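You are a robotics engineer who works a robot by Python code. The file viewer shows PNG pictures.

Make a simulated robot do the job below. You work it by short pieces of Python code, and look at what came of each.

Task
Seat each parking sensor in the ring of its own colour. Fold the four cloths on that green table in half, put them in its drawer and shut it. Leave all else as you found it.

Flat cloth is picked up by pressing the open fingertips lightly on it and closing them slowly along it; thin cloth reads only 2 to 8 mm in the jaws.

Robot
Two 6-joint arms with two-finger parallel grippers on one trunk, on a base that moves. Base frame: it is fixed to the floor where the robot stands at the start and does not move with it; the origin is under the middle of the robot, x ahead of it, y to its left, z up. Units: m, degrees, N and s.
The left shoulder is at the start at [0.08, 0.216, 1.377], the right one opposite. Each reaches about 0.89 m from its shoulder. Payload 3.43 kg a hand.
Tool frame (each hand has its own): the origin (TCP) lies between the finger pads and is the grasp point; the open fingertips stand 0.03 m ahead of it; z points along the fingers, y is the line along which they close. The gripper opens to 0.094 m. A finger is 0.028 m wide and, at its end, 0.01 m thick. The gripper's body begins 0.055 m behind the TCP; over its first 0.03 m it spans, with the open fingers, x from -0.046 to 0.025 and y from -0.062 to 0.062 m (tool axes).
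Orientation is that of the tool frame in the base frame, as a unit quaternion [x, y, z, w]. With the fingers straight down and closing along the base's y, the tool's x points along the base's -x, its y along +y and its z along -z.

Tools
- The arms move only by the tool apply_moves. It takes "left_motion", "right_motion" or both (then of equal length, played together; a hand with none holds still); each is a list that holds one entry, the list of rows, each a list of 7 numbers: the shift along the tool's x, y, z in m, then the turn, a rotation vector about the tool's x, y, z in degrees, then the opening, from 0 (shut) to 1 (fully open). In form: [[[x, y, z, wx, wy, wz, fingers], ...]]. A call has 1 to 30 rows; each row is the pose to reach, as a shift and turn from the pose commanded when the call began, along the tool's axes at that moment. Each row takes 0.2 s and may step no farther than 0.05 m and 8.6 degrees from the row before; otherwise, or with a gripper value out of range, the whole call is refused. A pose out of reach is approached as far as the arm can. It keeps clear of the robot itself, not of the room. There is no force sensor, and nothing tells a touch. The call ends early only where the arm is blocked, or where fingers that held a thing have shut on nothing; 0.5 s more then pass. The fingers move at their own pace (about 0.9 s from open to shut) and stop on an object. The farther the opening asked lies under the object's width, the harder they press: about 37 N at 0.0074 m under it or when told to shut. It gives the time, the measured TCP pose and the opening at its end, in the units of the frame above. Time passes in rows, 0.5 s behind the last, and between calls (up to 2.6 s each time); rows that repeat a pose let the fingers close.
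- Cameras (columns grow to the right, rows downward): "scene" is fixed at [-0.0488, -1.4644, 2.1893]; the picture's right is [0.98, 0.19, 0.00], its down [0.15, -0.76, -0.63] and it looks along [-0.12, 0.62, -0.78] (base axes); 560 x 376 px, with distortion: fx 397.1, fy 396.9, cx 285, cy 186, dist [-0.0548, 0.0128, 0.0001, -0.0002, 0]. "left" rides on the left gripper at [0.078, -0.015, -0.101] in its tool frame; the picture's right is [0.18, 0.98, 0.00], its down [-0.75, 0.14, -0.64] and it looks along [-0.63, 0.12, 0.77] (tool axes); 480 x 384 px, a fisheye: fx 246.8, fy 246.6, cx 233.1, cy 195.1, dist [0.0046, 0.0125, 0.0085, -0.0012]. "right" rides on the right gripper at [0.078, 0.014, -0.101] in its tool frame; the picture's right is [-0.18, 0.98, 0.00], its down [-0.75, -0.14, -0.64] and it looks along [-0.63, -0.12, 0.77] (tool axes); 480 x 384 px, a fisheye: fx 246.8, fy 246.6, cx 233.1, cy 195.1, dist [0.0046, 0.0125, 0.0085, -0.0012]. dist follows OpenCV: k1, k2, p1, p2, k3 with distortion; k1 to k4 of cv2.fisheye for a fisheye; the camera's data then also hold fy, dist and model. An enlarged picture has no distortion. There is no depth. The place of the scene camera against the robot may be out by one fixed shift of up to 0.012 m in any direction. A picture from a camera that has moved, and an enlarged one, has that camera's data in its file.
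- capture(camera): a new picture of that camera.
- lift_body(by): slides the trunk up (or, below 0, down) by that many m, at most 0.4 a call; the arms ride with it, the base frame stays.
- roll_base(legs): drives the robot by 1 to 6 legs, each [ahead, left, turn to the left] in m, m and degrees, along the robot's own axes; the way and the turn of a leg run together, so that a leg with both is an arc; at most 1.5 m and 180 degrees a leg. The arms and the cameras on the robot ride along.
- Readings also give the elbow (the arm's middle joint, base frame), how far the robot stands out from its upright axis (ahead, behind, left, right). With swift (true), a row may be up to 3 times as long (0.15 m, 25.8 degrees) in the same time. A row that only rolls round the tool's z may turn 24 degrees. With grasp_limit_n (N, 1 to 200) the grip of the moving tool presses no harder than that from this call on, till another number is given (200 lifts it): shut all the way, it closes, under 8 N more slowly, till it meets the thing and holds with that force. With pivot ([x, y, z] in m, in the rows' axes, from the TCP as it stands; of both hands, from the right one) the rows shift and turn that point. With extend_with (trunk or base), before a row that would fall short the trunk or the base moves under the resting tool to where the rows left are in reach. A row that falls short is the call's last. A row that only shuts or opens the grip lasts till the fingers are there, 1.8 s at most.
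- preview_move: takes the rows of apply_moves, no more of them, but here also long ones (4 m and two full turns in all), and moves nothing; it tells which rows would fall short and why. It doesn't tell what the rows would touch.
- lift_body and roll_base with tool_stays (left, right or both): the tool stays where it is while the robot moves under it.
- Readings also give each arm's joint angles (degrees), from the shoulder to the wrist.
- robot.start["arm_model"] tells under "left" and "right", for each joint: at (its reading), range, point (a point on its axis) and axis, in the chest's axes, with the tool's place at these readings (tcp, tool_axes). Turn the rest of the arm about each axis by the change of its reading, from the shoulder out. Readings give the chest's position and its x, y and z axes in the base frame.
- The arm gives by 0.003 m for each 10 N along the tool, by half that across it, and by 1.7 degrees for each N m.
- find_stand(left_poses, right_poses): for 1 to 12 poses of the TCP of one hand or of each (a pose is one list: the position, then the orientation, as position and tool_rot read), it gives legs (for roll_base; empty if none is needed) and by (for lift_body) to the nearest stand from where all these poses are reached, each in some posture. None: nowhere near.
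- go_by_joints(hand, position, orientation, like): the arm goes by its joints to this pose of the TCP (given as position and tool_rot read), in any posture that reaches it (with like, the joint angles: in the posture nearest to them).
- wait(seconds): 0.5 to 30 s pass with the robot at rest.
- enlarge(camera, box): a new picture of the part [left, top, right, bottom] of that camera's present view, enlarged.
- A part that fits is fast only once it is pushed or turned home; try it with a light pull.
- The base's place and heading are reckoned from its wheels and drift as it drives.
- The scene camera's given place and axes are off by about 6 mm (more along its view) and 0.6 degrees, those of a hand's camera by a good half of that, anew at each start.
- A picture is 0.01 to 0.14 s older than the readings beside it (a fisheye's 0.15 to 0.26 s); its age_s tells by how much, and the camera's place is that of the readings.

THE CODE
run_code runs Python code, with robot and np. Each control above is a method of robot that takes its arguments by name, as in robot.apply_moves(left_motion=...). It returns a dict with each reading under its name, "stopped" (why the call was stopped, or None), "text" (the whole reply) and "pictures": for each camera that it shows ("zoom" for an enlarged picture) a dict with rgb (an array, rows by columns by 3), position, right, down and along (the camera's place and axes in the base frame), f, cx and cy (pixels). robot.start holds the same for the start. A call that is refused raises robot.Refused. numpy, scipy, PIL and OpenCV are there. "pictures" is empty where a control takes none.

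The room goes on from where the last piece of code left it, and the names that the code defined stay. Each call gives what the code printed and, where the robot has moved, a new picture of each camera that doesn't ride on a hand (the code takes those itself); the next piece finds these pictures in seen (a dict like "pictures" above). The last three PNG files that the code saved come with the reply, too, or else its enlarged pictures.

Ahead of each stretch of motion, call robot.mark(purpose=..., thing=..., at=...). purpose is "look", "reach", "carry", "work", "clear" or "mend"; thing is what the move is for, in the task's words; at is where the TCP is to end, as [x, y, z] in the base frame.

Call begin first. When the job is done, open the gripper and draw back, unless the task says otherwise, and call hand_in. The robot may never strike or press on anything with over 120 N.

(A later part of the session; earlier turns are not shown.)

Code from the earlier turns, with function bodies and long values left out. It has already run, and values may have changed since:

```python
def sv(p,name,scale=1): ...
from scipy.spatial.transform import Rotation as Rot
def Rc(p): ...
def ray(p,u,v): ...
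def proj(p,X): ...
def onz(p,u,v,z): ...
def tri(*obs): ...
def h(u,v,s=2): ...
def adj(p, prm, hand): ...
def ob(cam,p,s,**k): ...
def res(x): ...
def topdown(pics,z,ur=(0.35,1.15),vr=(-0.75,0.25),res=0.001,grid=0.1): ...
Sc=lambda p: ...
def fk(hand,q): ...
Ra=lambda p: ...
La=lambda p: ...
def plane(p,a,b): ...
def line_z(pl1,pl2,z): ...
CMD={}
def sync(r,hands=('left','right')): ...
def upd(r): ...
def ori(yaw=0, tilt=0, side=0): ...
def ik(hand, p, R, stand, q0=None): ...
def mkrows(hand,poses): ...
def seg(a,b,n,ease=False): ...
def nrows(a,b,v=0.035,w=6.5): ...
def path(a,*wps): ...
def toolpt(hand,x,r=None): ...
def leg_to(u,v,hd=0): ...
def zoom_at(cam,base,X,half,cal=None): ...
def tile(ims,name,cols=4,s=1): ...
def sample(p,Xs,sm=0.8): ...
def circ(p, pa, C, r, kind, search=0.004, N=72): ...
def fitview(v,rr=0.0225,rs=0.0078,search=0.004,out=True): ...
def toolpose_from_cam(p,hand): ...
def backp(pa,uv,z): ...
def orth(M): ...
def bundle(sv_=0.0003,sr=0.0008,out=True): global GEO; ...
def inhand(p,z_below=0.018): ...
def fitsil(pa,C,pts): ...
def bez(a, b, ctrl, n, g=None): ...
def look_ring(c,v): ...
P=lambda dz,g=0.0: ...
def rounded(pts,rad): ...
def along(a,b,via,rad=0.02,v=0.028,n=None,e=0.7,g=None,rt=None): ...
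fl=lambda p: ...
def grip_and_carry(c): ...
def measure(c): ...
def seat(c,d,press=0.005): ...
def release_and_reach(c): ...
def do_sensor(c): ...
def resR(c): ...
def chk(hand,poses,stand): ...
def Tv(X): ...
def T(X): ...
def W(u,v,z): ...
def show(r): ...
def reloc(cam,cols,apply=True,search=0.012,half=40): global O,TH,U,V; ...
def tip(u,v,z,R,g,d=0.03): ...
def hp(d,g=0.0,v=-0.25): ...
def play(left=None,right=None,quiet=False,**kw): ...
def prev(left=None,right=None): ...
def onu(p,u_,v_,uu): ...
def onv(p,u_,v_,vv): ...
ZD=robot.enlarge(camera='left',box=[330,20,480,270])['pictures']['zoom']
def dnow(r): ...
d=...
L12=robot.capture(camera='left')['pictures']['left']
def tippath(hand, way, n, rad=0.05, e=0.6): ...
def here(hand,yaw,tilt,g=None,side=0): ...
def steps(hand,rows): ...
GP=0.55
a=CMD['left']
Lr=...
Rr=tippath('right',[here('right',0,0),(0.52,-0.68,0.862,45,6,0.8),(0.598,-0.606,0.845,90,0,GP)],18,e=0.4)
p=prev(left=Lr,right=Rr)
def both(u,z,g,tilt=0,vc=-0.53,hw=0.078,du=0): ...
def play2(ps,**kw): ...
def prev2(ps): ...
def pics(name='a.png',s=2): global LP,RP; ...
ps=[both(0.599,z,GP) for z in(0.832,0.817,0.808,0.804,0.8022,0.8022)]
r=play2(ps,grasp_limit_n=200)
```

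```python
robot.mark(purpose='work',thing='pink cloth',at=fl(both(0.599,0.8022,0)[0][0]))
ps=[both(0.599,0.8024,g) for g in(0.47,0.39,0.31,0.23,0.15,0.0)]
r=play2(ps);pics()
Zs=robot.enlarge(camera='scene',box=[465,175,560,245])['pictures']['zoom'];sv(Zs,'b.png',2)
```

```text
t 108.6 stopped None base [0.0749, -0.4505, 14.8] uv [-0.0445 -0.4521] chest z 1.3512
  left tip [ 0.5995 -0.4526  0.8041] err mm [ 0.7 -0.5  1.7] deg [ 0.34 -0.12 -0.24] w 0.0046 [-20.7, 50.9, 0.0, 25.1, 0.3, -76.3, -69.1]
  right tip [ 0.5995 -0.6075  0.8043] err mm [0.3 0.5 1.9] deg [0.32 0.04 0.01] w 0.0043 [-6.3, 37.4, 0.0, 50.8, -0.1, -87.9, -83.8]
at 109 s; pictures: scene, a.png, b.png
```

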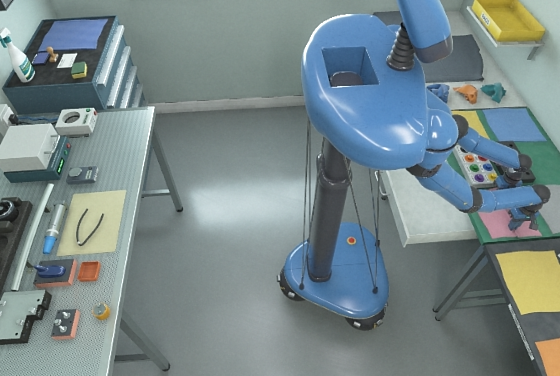

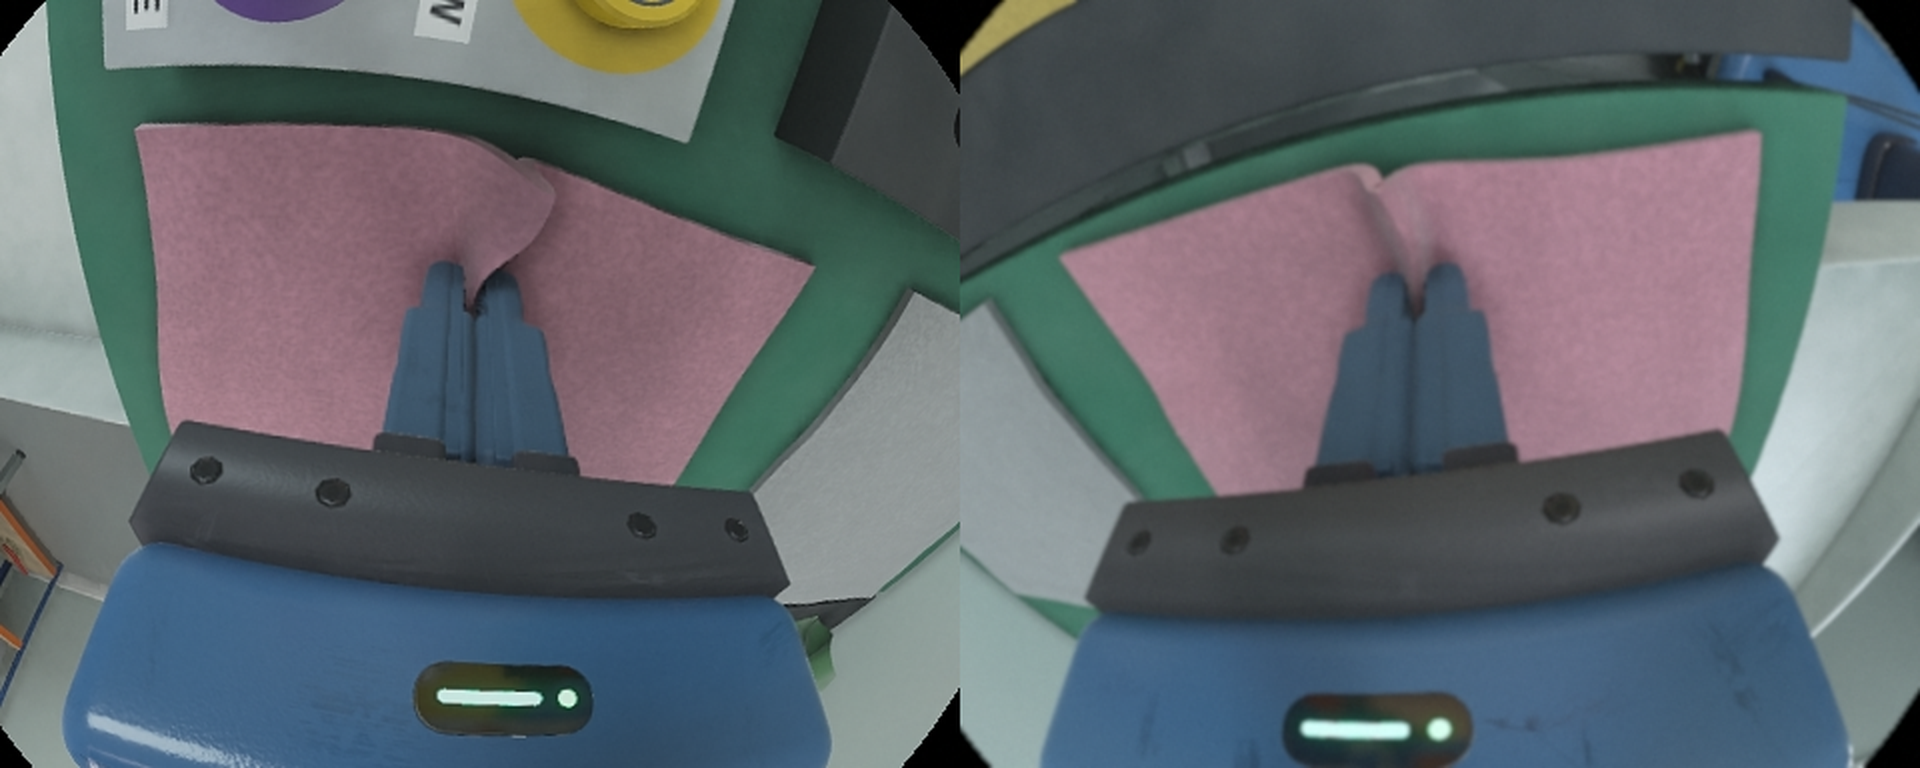

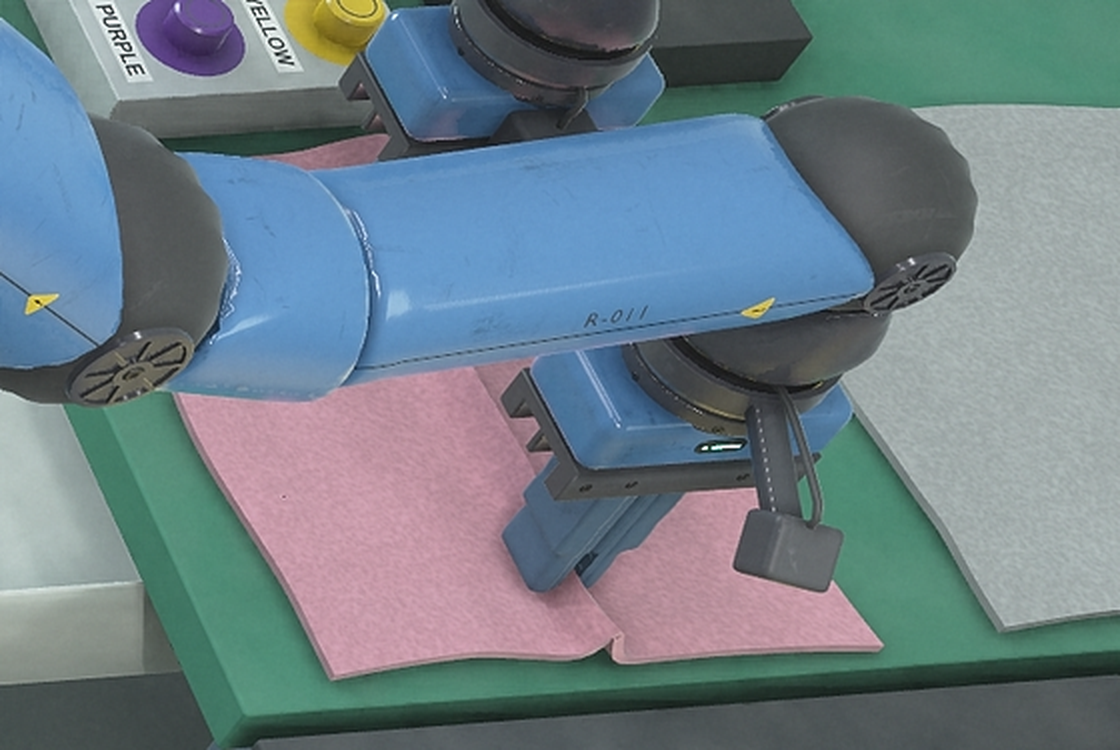

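```python
print('L',T(onz(La(LP),*h(136,129),0.805)),T(onz(La(LP),*h(815,268),0.805)))
print('R',T(onz(Ra(RP),*h(1760-960,132),0.805)),T(onz(Ra(RP),*h(1060-960,257),0.805)))
ps=[both(0.599,z,0) for z in(0.808,0.82,0.838,0.858,0.878,0.897,0.912,0.922,0.925,0.925)]
p=prev2(ps)
robot.mark(purpose='work',thing='pink cloth',at=fl(ps[-1][0][0]))
r=play2(ps);pics()
Zs=robot.enlarge(camera='scene',box=[465,170,560,245])['pictures']['zoom'];sv(Zs,'b.png',2)
```

```text
L [ 0.4923 -0.4064  0.805 ] [ 0.7108 -0.4089  0.805 ]
R [ 0.4953 -0.6523  0.805 ] [ 0.7148 -0.6551  0.805 ]
every row is in reach
t 110.8 stopped None base [0.0749, -0.4505, 14.8] uv [-0.0445 -0.4521] chest z 1.3512
  left tip [ 0.5993 -0.4526  0.9245] err mm [ 0.4 -0.6 -0.5] deg [ 0.34 -0.12 -0.08] w 0.0043 [-20.8, 45.7, 0.0, 57.3, 0.2, -103.3, -68.9]
  right tip [ 0.5996 -0.6077  0.9252] err mm [0.6 0.3 0.2] deg [0.16 0.02 0.01] w 0.0043 [-6.3, 38.4, 0.0, 71.0, 0.0, -109.3, -83.9]
at 113 s; pictures: scene, a.png, b.png
```

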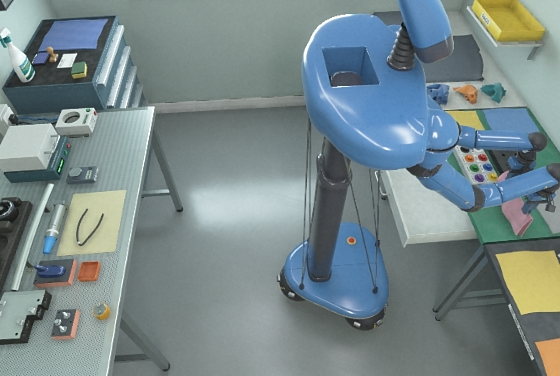

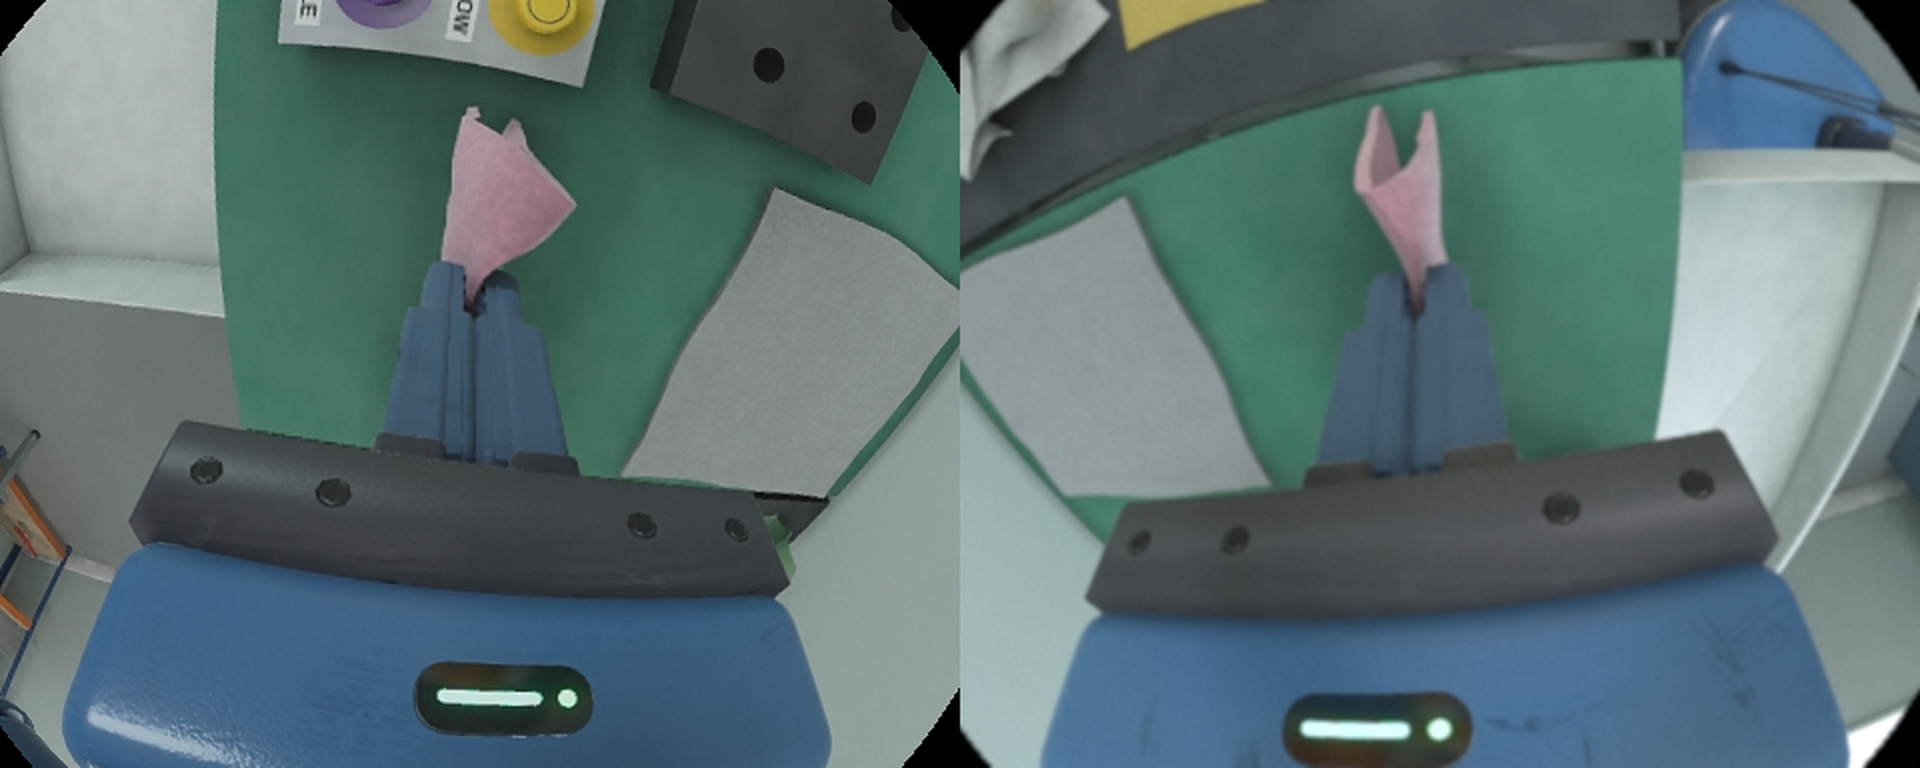

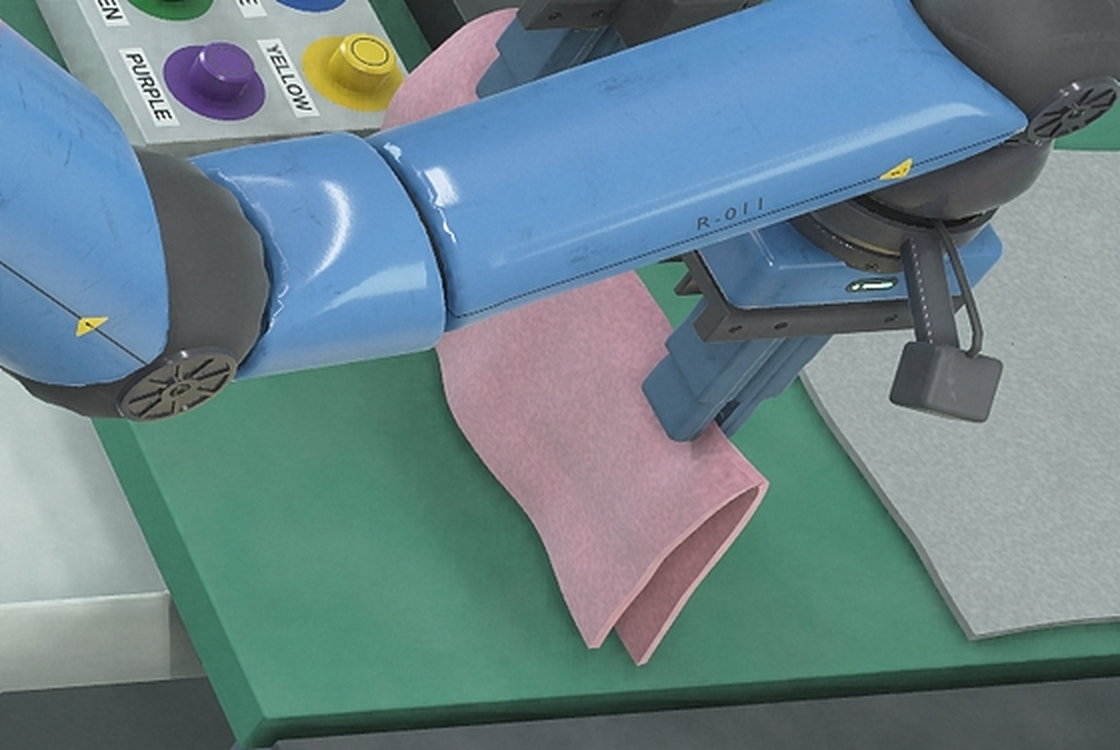

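```python
pa=La(LP)
for q in[(3,289),(222,315)]: print('wall top',T(onz(pa,*h(*q),0.762)))
for q in[(32,255),(215,268)]: print('floor line',onv(pa,*h(*q),-0.575))
def path2(way,n,hw,rad=0.05,e=0.6):
    # way: (u,vc,z,tilt,grip)
    Ls=tippath('left',[(u,v+hw,z,-90,t,g) for u,v,z,t,g in way],n,rad,e);Rs=tippath('right',[(u,v-hw,z,90,t,g) for u,v,z,t,g in way],n,rad,e)
    return list(zip(Ls,Rs))
ps=path2([(0.599,-0.53,0.925,0,0),(0.46,-0.525,0.925,15,0),(0.41,-0.418,0.885,15,0),(0.39,-0.418,0.812,15,0),(0.30,-0.418,0.77,15,0),(0.207,-0.418,0.713,12,0)],28,0.078,0.04,0.4)
print(steps('left',[p[0] for p in ps]));p=prev2(ps)
```

```text
wall top [ 0.1916 -0.5857  0.762 ]
wall top [ 0.4339 -0.5842  0.762 ]
floor line [ 0.1927 -0.575   0.7149]
floor line [ 0.4036 -0.575   0.7078]
(np.float64(0.022), np.float64(2.3))
every row is in reach
at 113 s; pictures: scene
```

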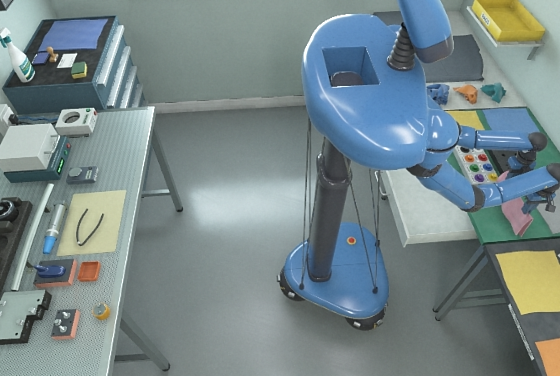

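```python
ps=path2([(0.599,-0.53,0.925,0,0),(0.46,-0.525,0.925,15,0),(0.41,-0.42,0.885,15,0),(0.39,-0.42,0.815,15,0),(0.30,-0.42,0.775,15,0),(0.212,-0.42,0.722,12,0)],26,0.078,0.04,0.4)
robot.mark(purpose='carry',thing='pink cloth',at=fl(ps[-1][0][0]))
r=play2(ps+[ps[-1]]);pics()
Zs=robot.enlarge(camera='scene',box=[385,170,490,250])['pictures']['zoom'];sv(Zs,'b.png',2)
```

```text
t 118.4 stopped None base [0.0749, -0.4505, 14.8] uv [-0.0445 -0.4521] chest z 1.3512
  left tip [ 0.2117 -0.3422  0.7219] err mm [-0.4 -0.2 -0.1] deg [-0.21  0.09 -0.07] w 0.0043 [-39.9, -30.0, 0.0, 114.5, -8.1, -75.3, -48.5]
  right tip [ 0.2117 -0.4986  0.722 ] err mm [-0.4 -0.6 -0. ] deg [ 0.12 -0.    0.08] w 0.0043 [-53.5, -22.4, 0.0, 110.0, -9.8, -80.5, -35.5]
at 118 s; pictures: scene, a.png, b.png
```

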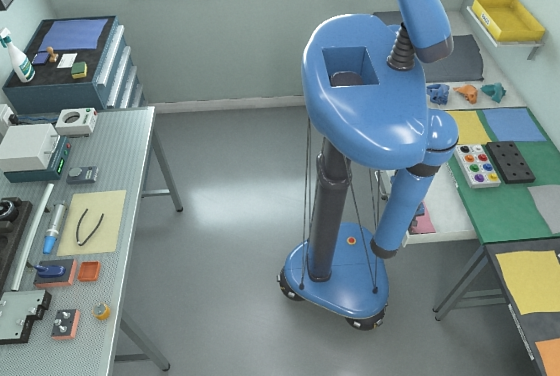

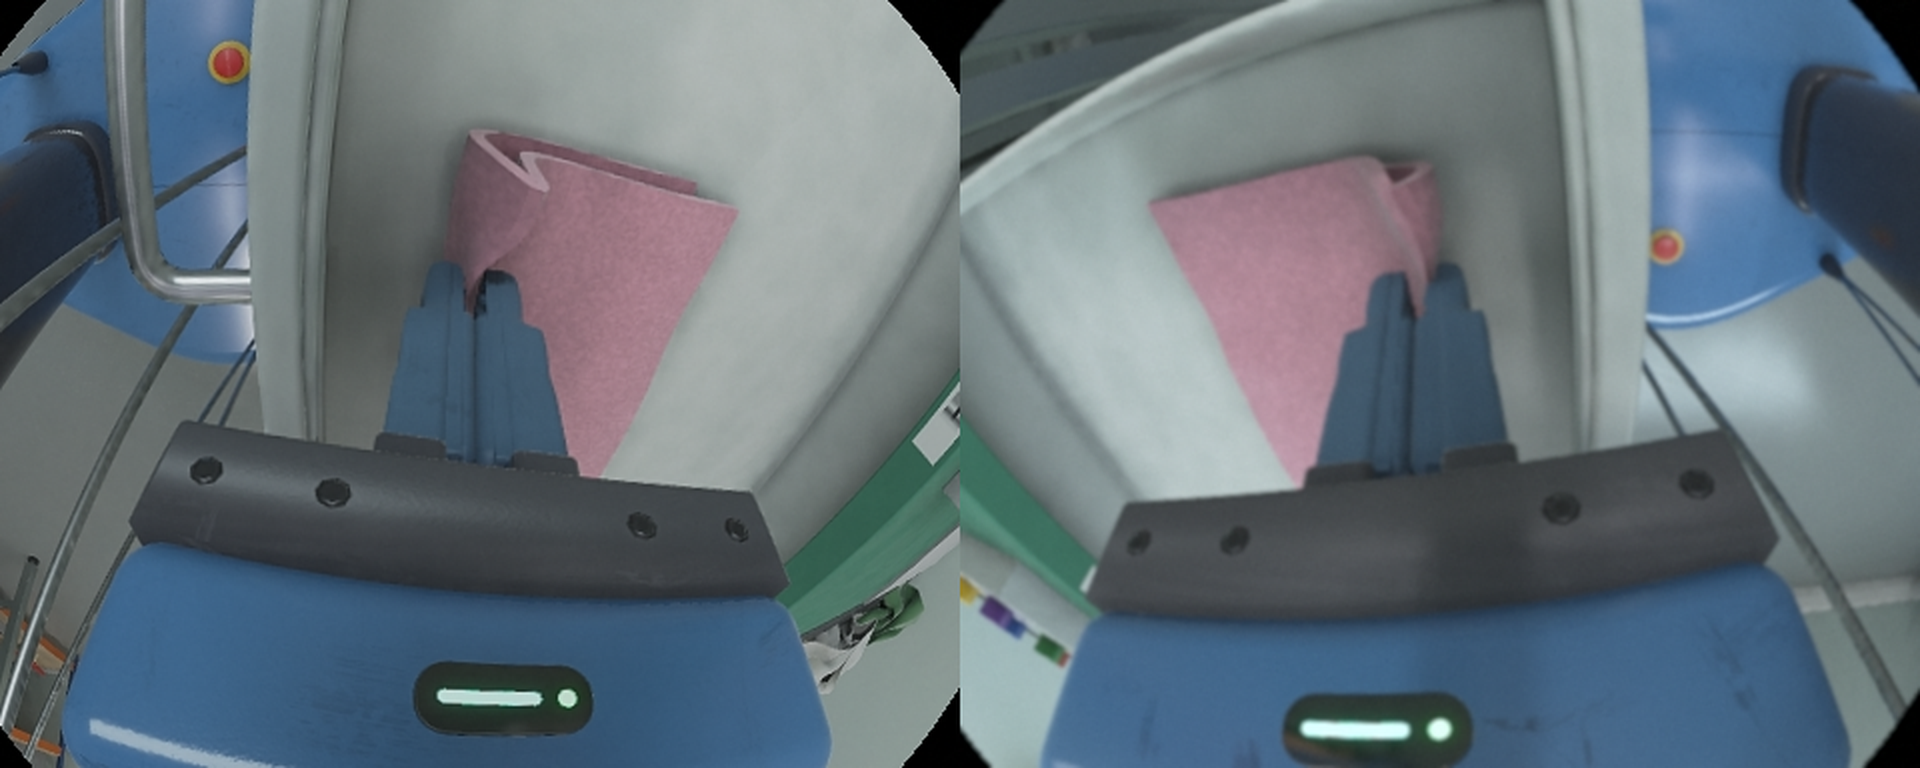

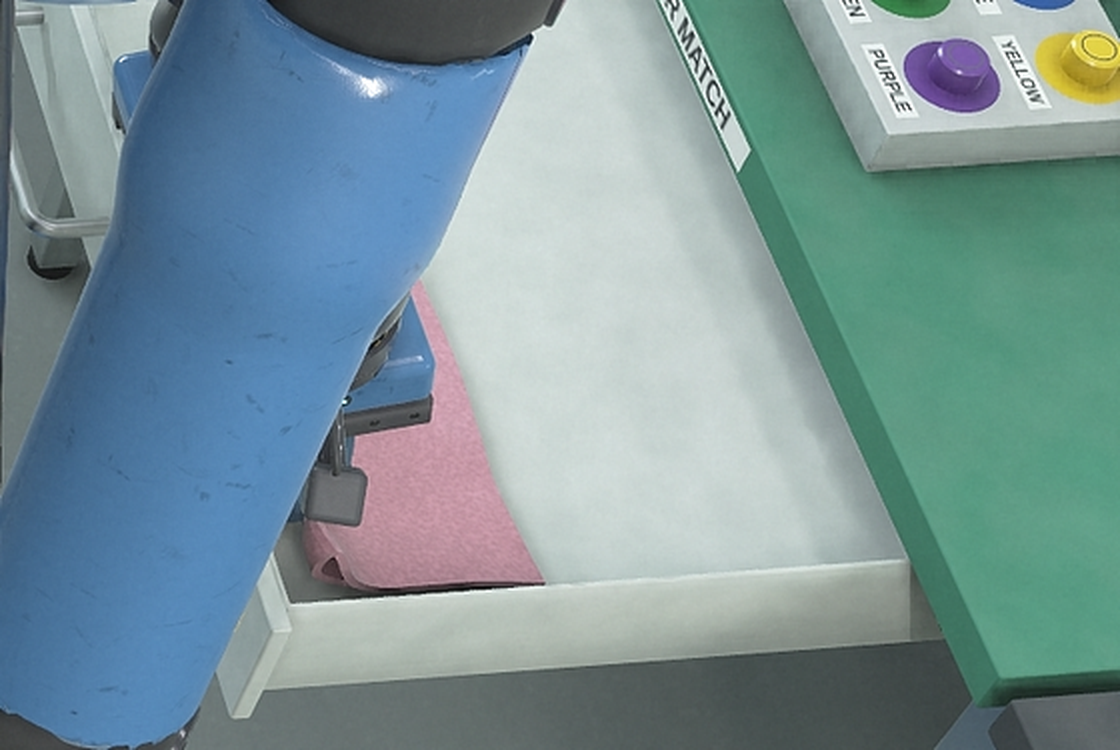

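```python
ZB=robot.enlarge(camera='left',box=[360,80,480,260])['pictures']['zoom']
im=topdown([La(LP)],0.70,ur=(0.15,0.6),vr=(-0.6,-0.15),res=0.0005,grid=0.05);im2=topdown([Ra(RP)],0.70,ur=(0.15,0.6),vr=(-0.65,-0.2),res=0.0005,grid=0.05)
tile([im,im2],'a.png',2)
print('cam',T(La(LP)['position']),T(La(ZD)['position']))
ZC=robot.enlarge(camera='left',box=[200,40,390,170])['pictures']['zoom'];ZC2=robot.enlarge(camera='right',box=[80,50,260,170])['pictures']['zoom'];tile([ZC['rgb'],ZC2['rgb']],'b.png',2,2)
```

```text
cam [ 0.1703 -0.266   0.849 ] [ 0.2251 -0.1742  0.8402]
at 118 s; pictures: a.png, b.png
```

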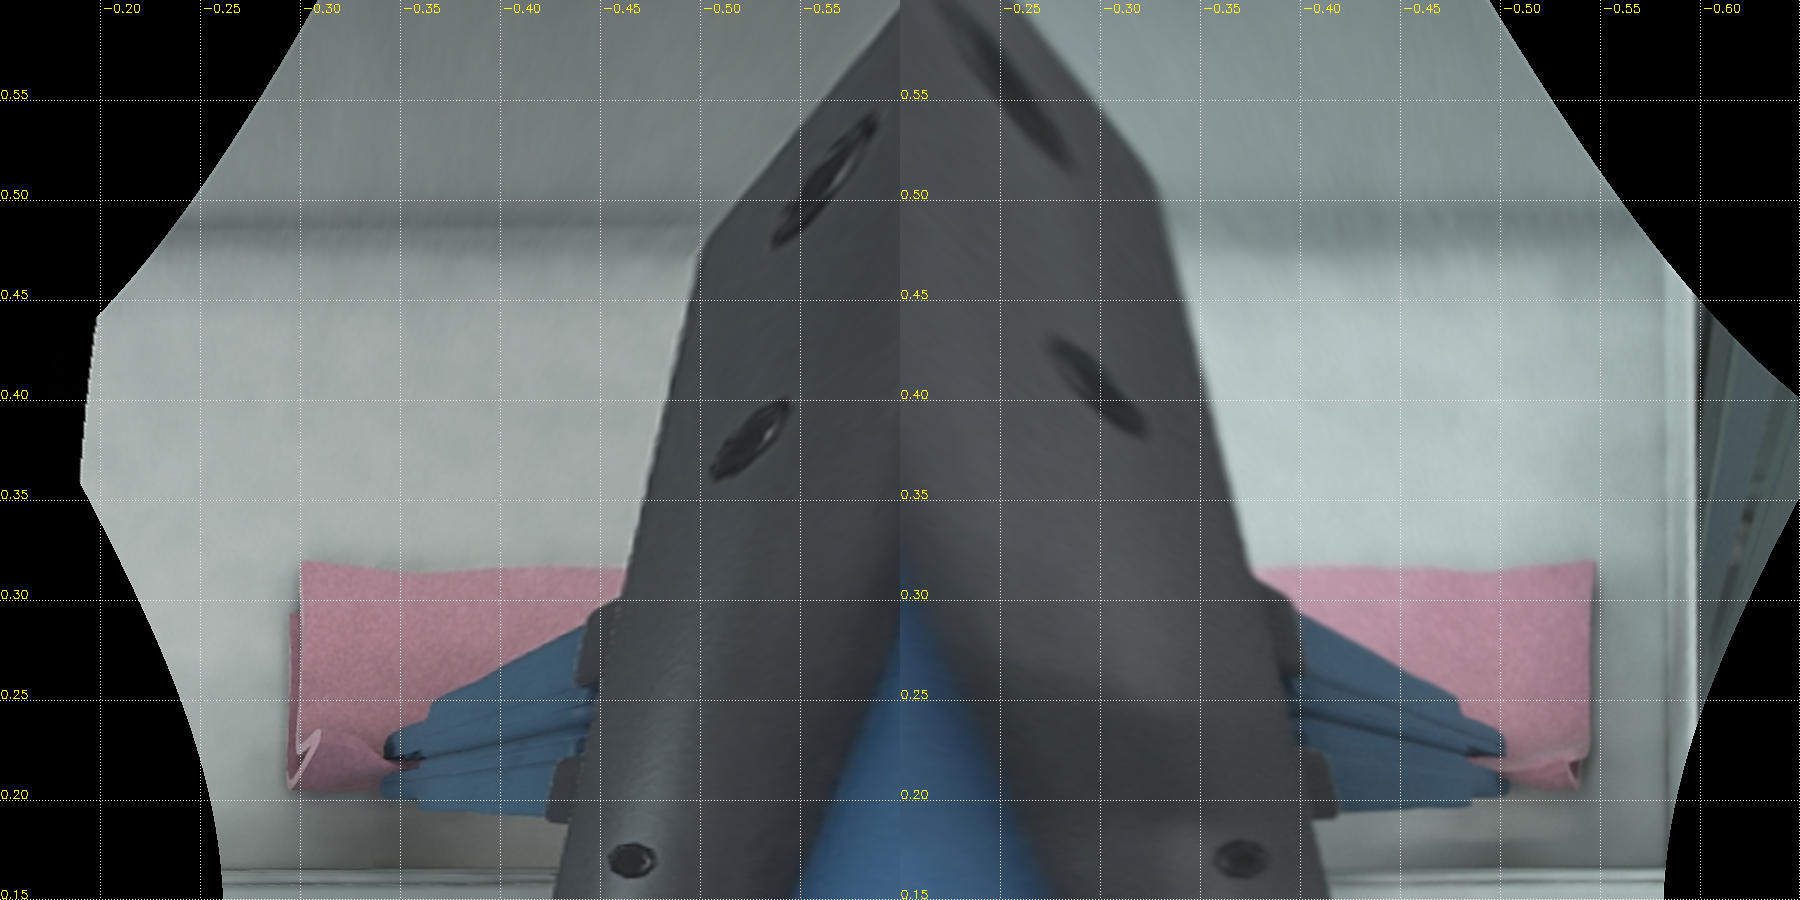

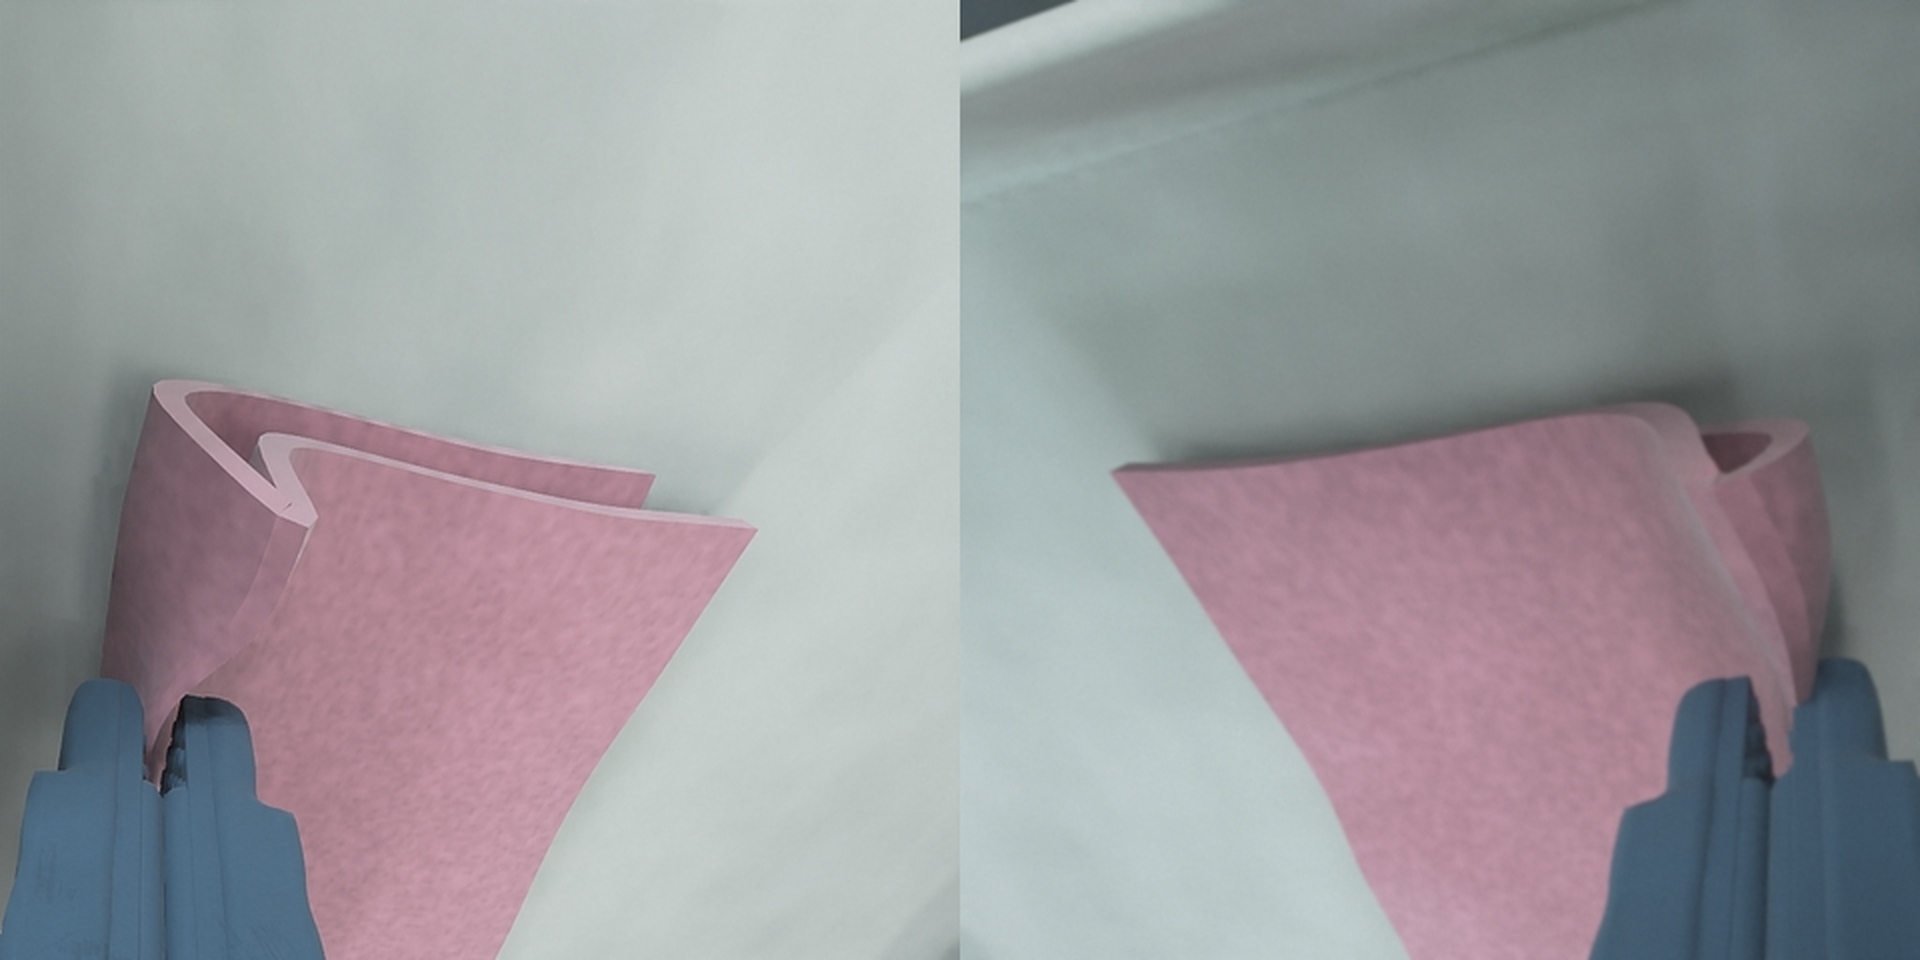

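```python
B_=lambda u,z,g,t:both(u,z,g,t,vc=-0.42)
robot.mark(purpose='clear',thing='pink cloth',at=fl(B_(0.21,0.78,0.2,5)[0][0]))
r=play2([B_(0.209,0.715,0,10),B_(0.207,0.711,0,8),B_(0.207,0.711,0.2,8),B_(0.205,0.72,0.2,6),B_(0.205,0.738,0.2,5),B_(0.21,0.76,0.2,5),B_(0.22,0.78,0.2,5),B_(0.225,0.787,0.2,5),B_(0.225,0.787,0.2,5)])
pics()
ZC=robot.enlarge(camera='left',box=[160,20,380,200])['pictures']['zoom'];ZC2=robot.enlarge(camera='right',box=[100,20,320,200])['pictures']['zoom'];tile([ZC['rgb'],ZC2['rgb']],'b.png',2,2)
Zs=robot.enlarge(camera='scene',box=[395,185,465,245])['pictures']['zoom'];sv(Zs,'c.png',2)
```

```text
t 121.0 stopped None base [0.0749, -0.4505, 14.8] uv [-0.0445 -0.4521] chest z 1.3512
  left tip [ 0.2249 -0.342   0.7873] err mm [-0.   0.   0.3] deg [ 0.09 -0.   -0.01] w 0.0185 [-31.7, -25.3, 0.0, 124.4, -2.6, -95.0, -58.5]
  right tip [ 0.2248 -0.4985  0.7871] err mm [-0.2 -0.6  0.1] deg [-0.   -0.07 -0.01] w 0.0182 [-45.4, -18.5, 0.0, 119.7, -3.5, -97.6, -45.3]
at 121 s; pictures: scene, a.png, b.png, c.png
```

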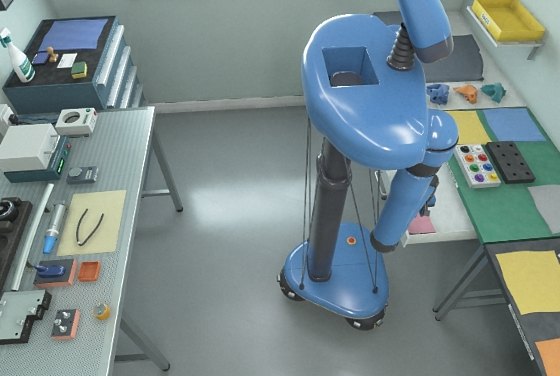

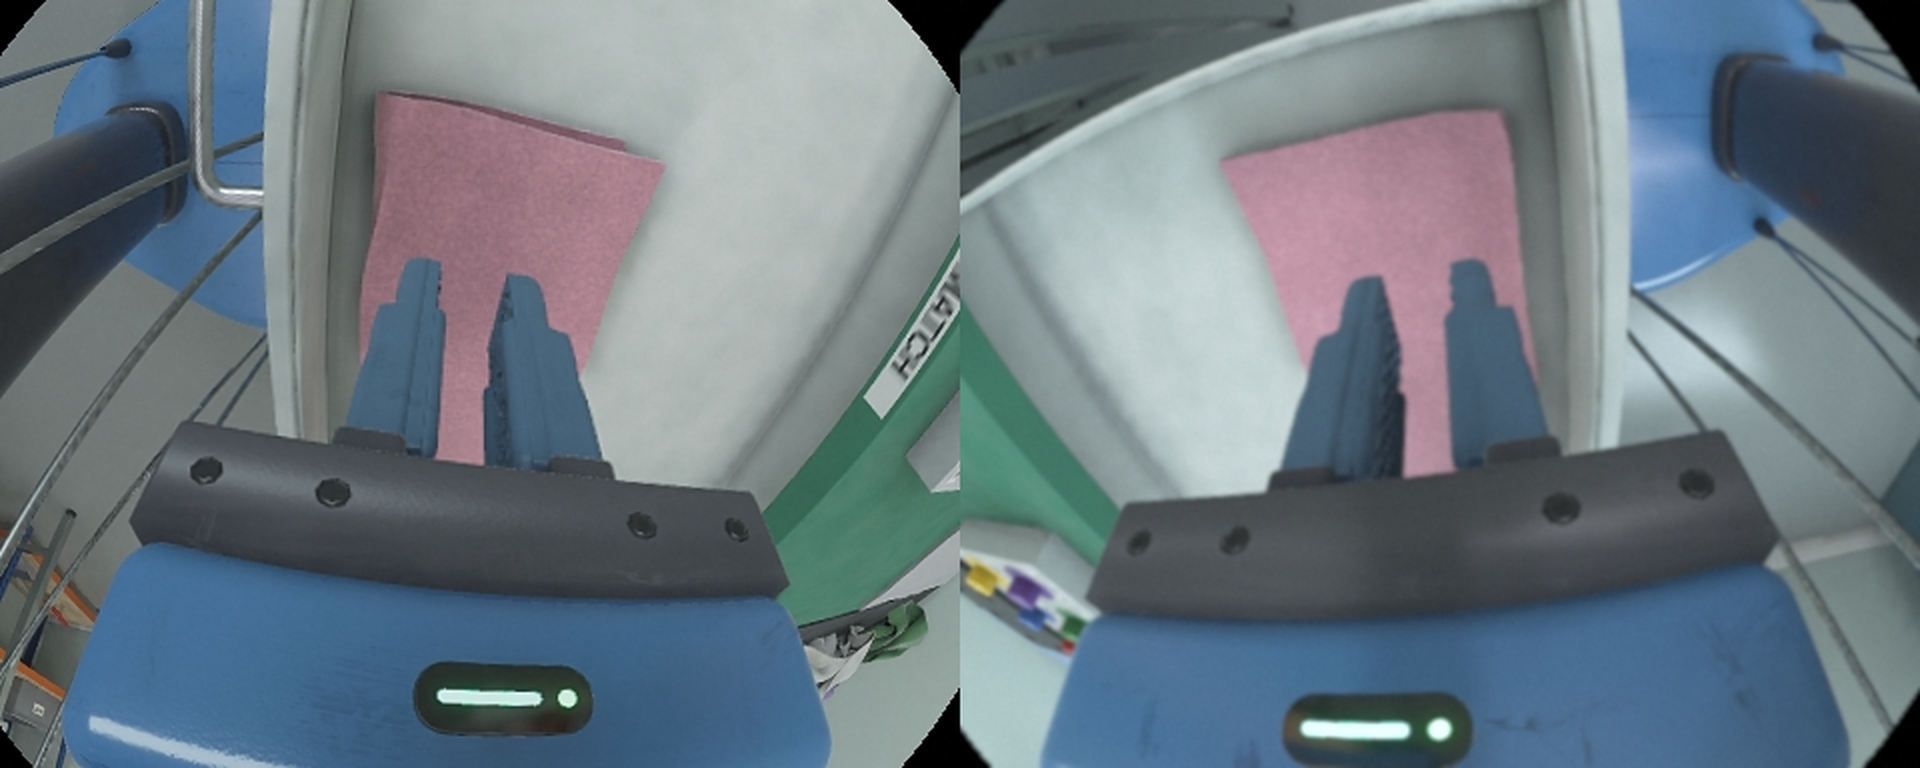

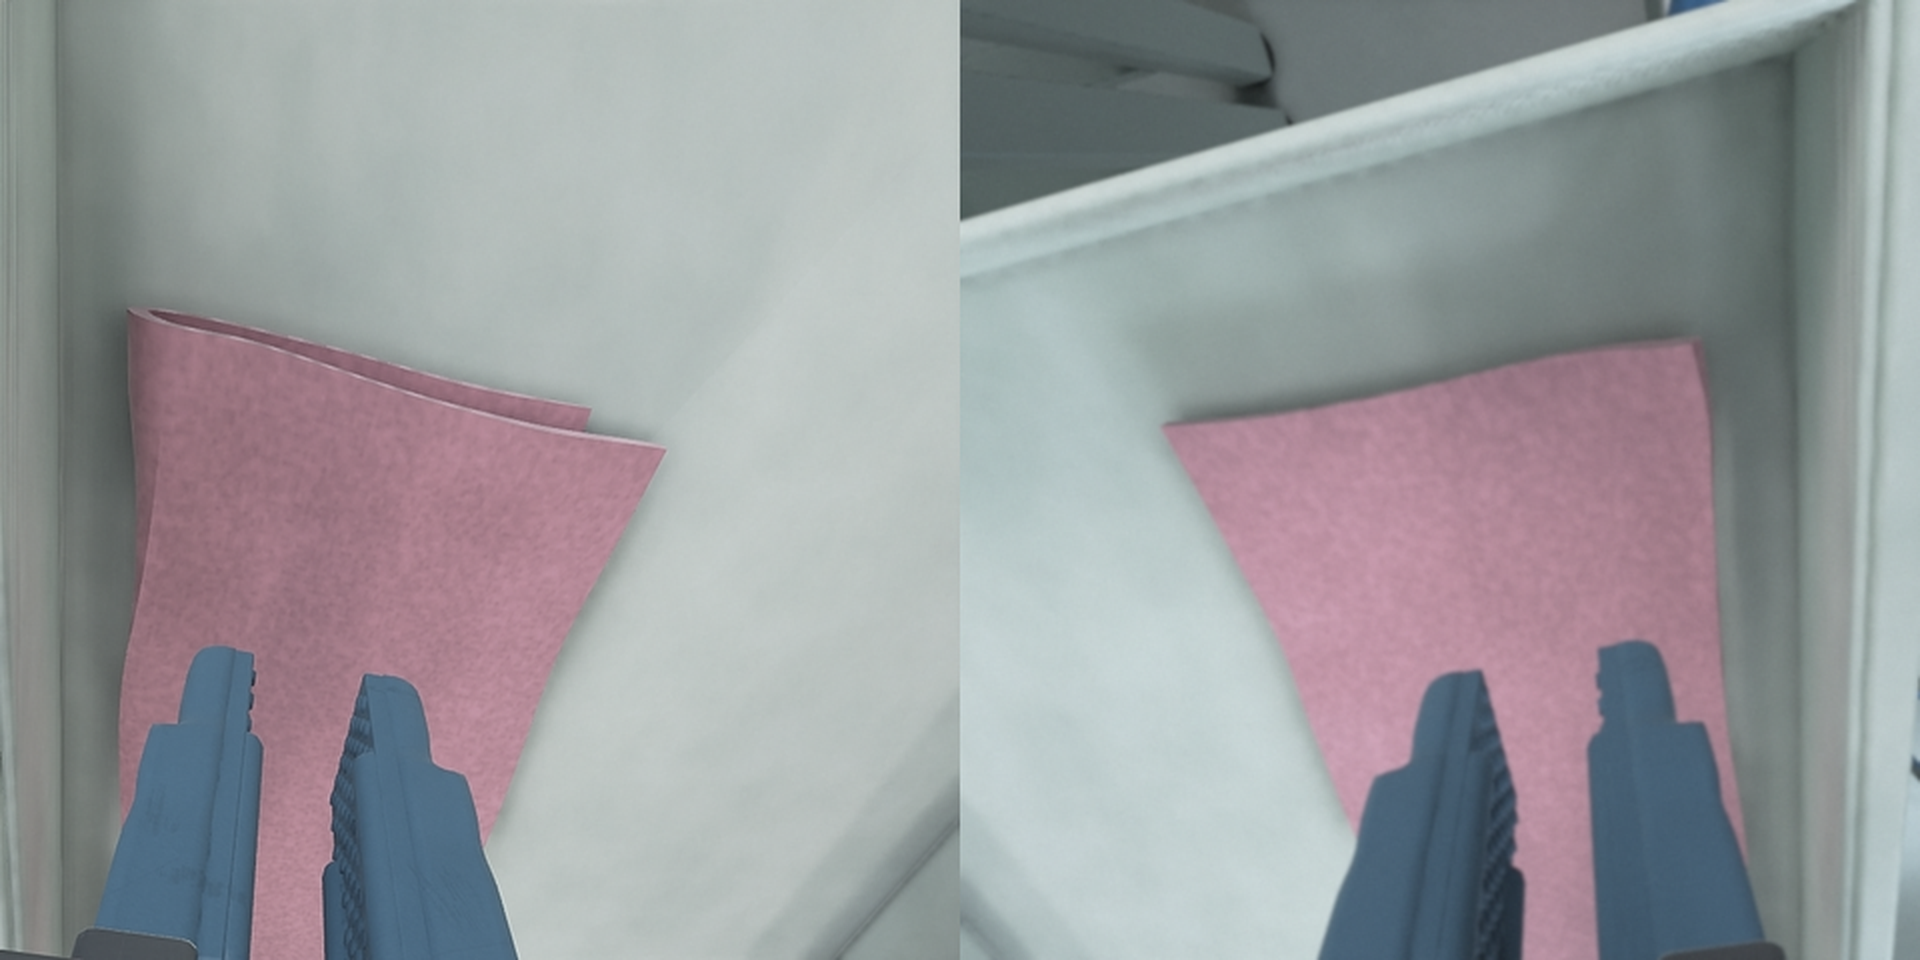

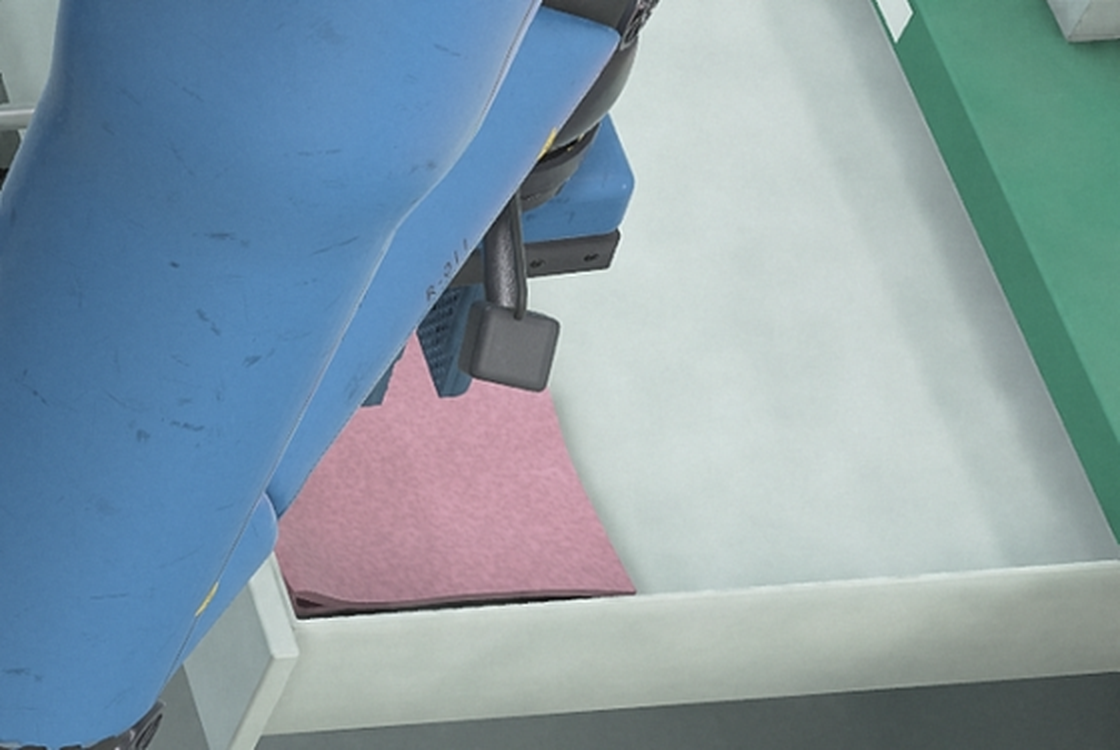

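```python
pa=La(ZC);print('L crease',T(onz(pa,*h(128,311),0.707)),'top',T(onz(pa,*h(666,450),0.709)),'bottom',T(onz(pa,*h(591,409),0.704)))
pa=Ra(ZC2);print('R crease',T(onz(pa,*h(1700-960,341),0.707)),'top',T(onz(pa,*h(1162-960,425),0.709)))
tile([topdown([La(LP)],0.708,ur=(0.15,0.4),vr=(-0.6,-0.25),res=0.0004,grid=0.05),topdown([Ra(RP)],0.708,ur=(0.15,0.4),vr=(-0.6,-0.25),res=0.0004,grid=0.05)],'a.png',2)
```

```text
L crease [ 0.1851 -0.2918  0.707 ] top [ 0.3161 -0.2966  0.709 ] bottom [ 0.2957 -0.2921  0.704 ]
R crease [ 0.1924 -0.5407  0.707 ] top [ 0.3179 -0.5461  0.709 ]
at 121 s; pictures: a.png
```

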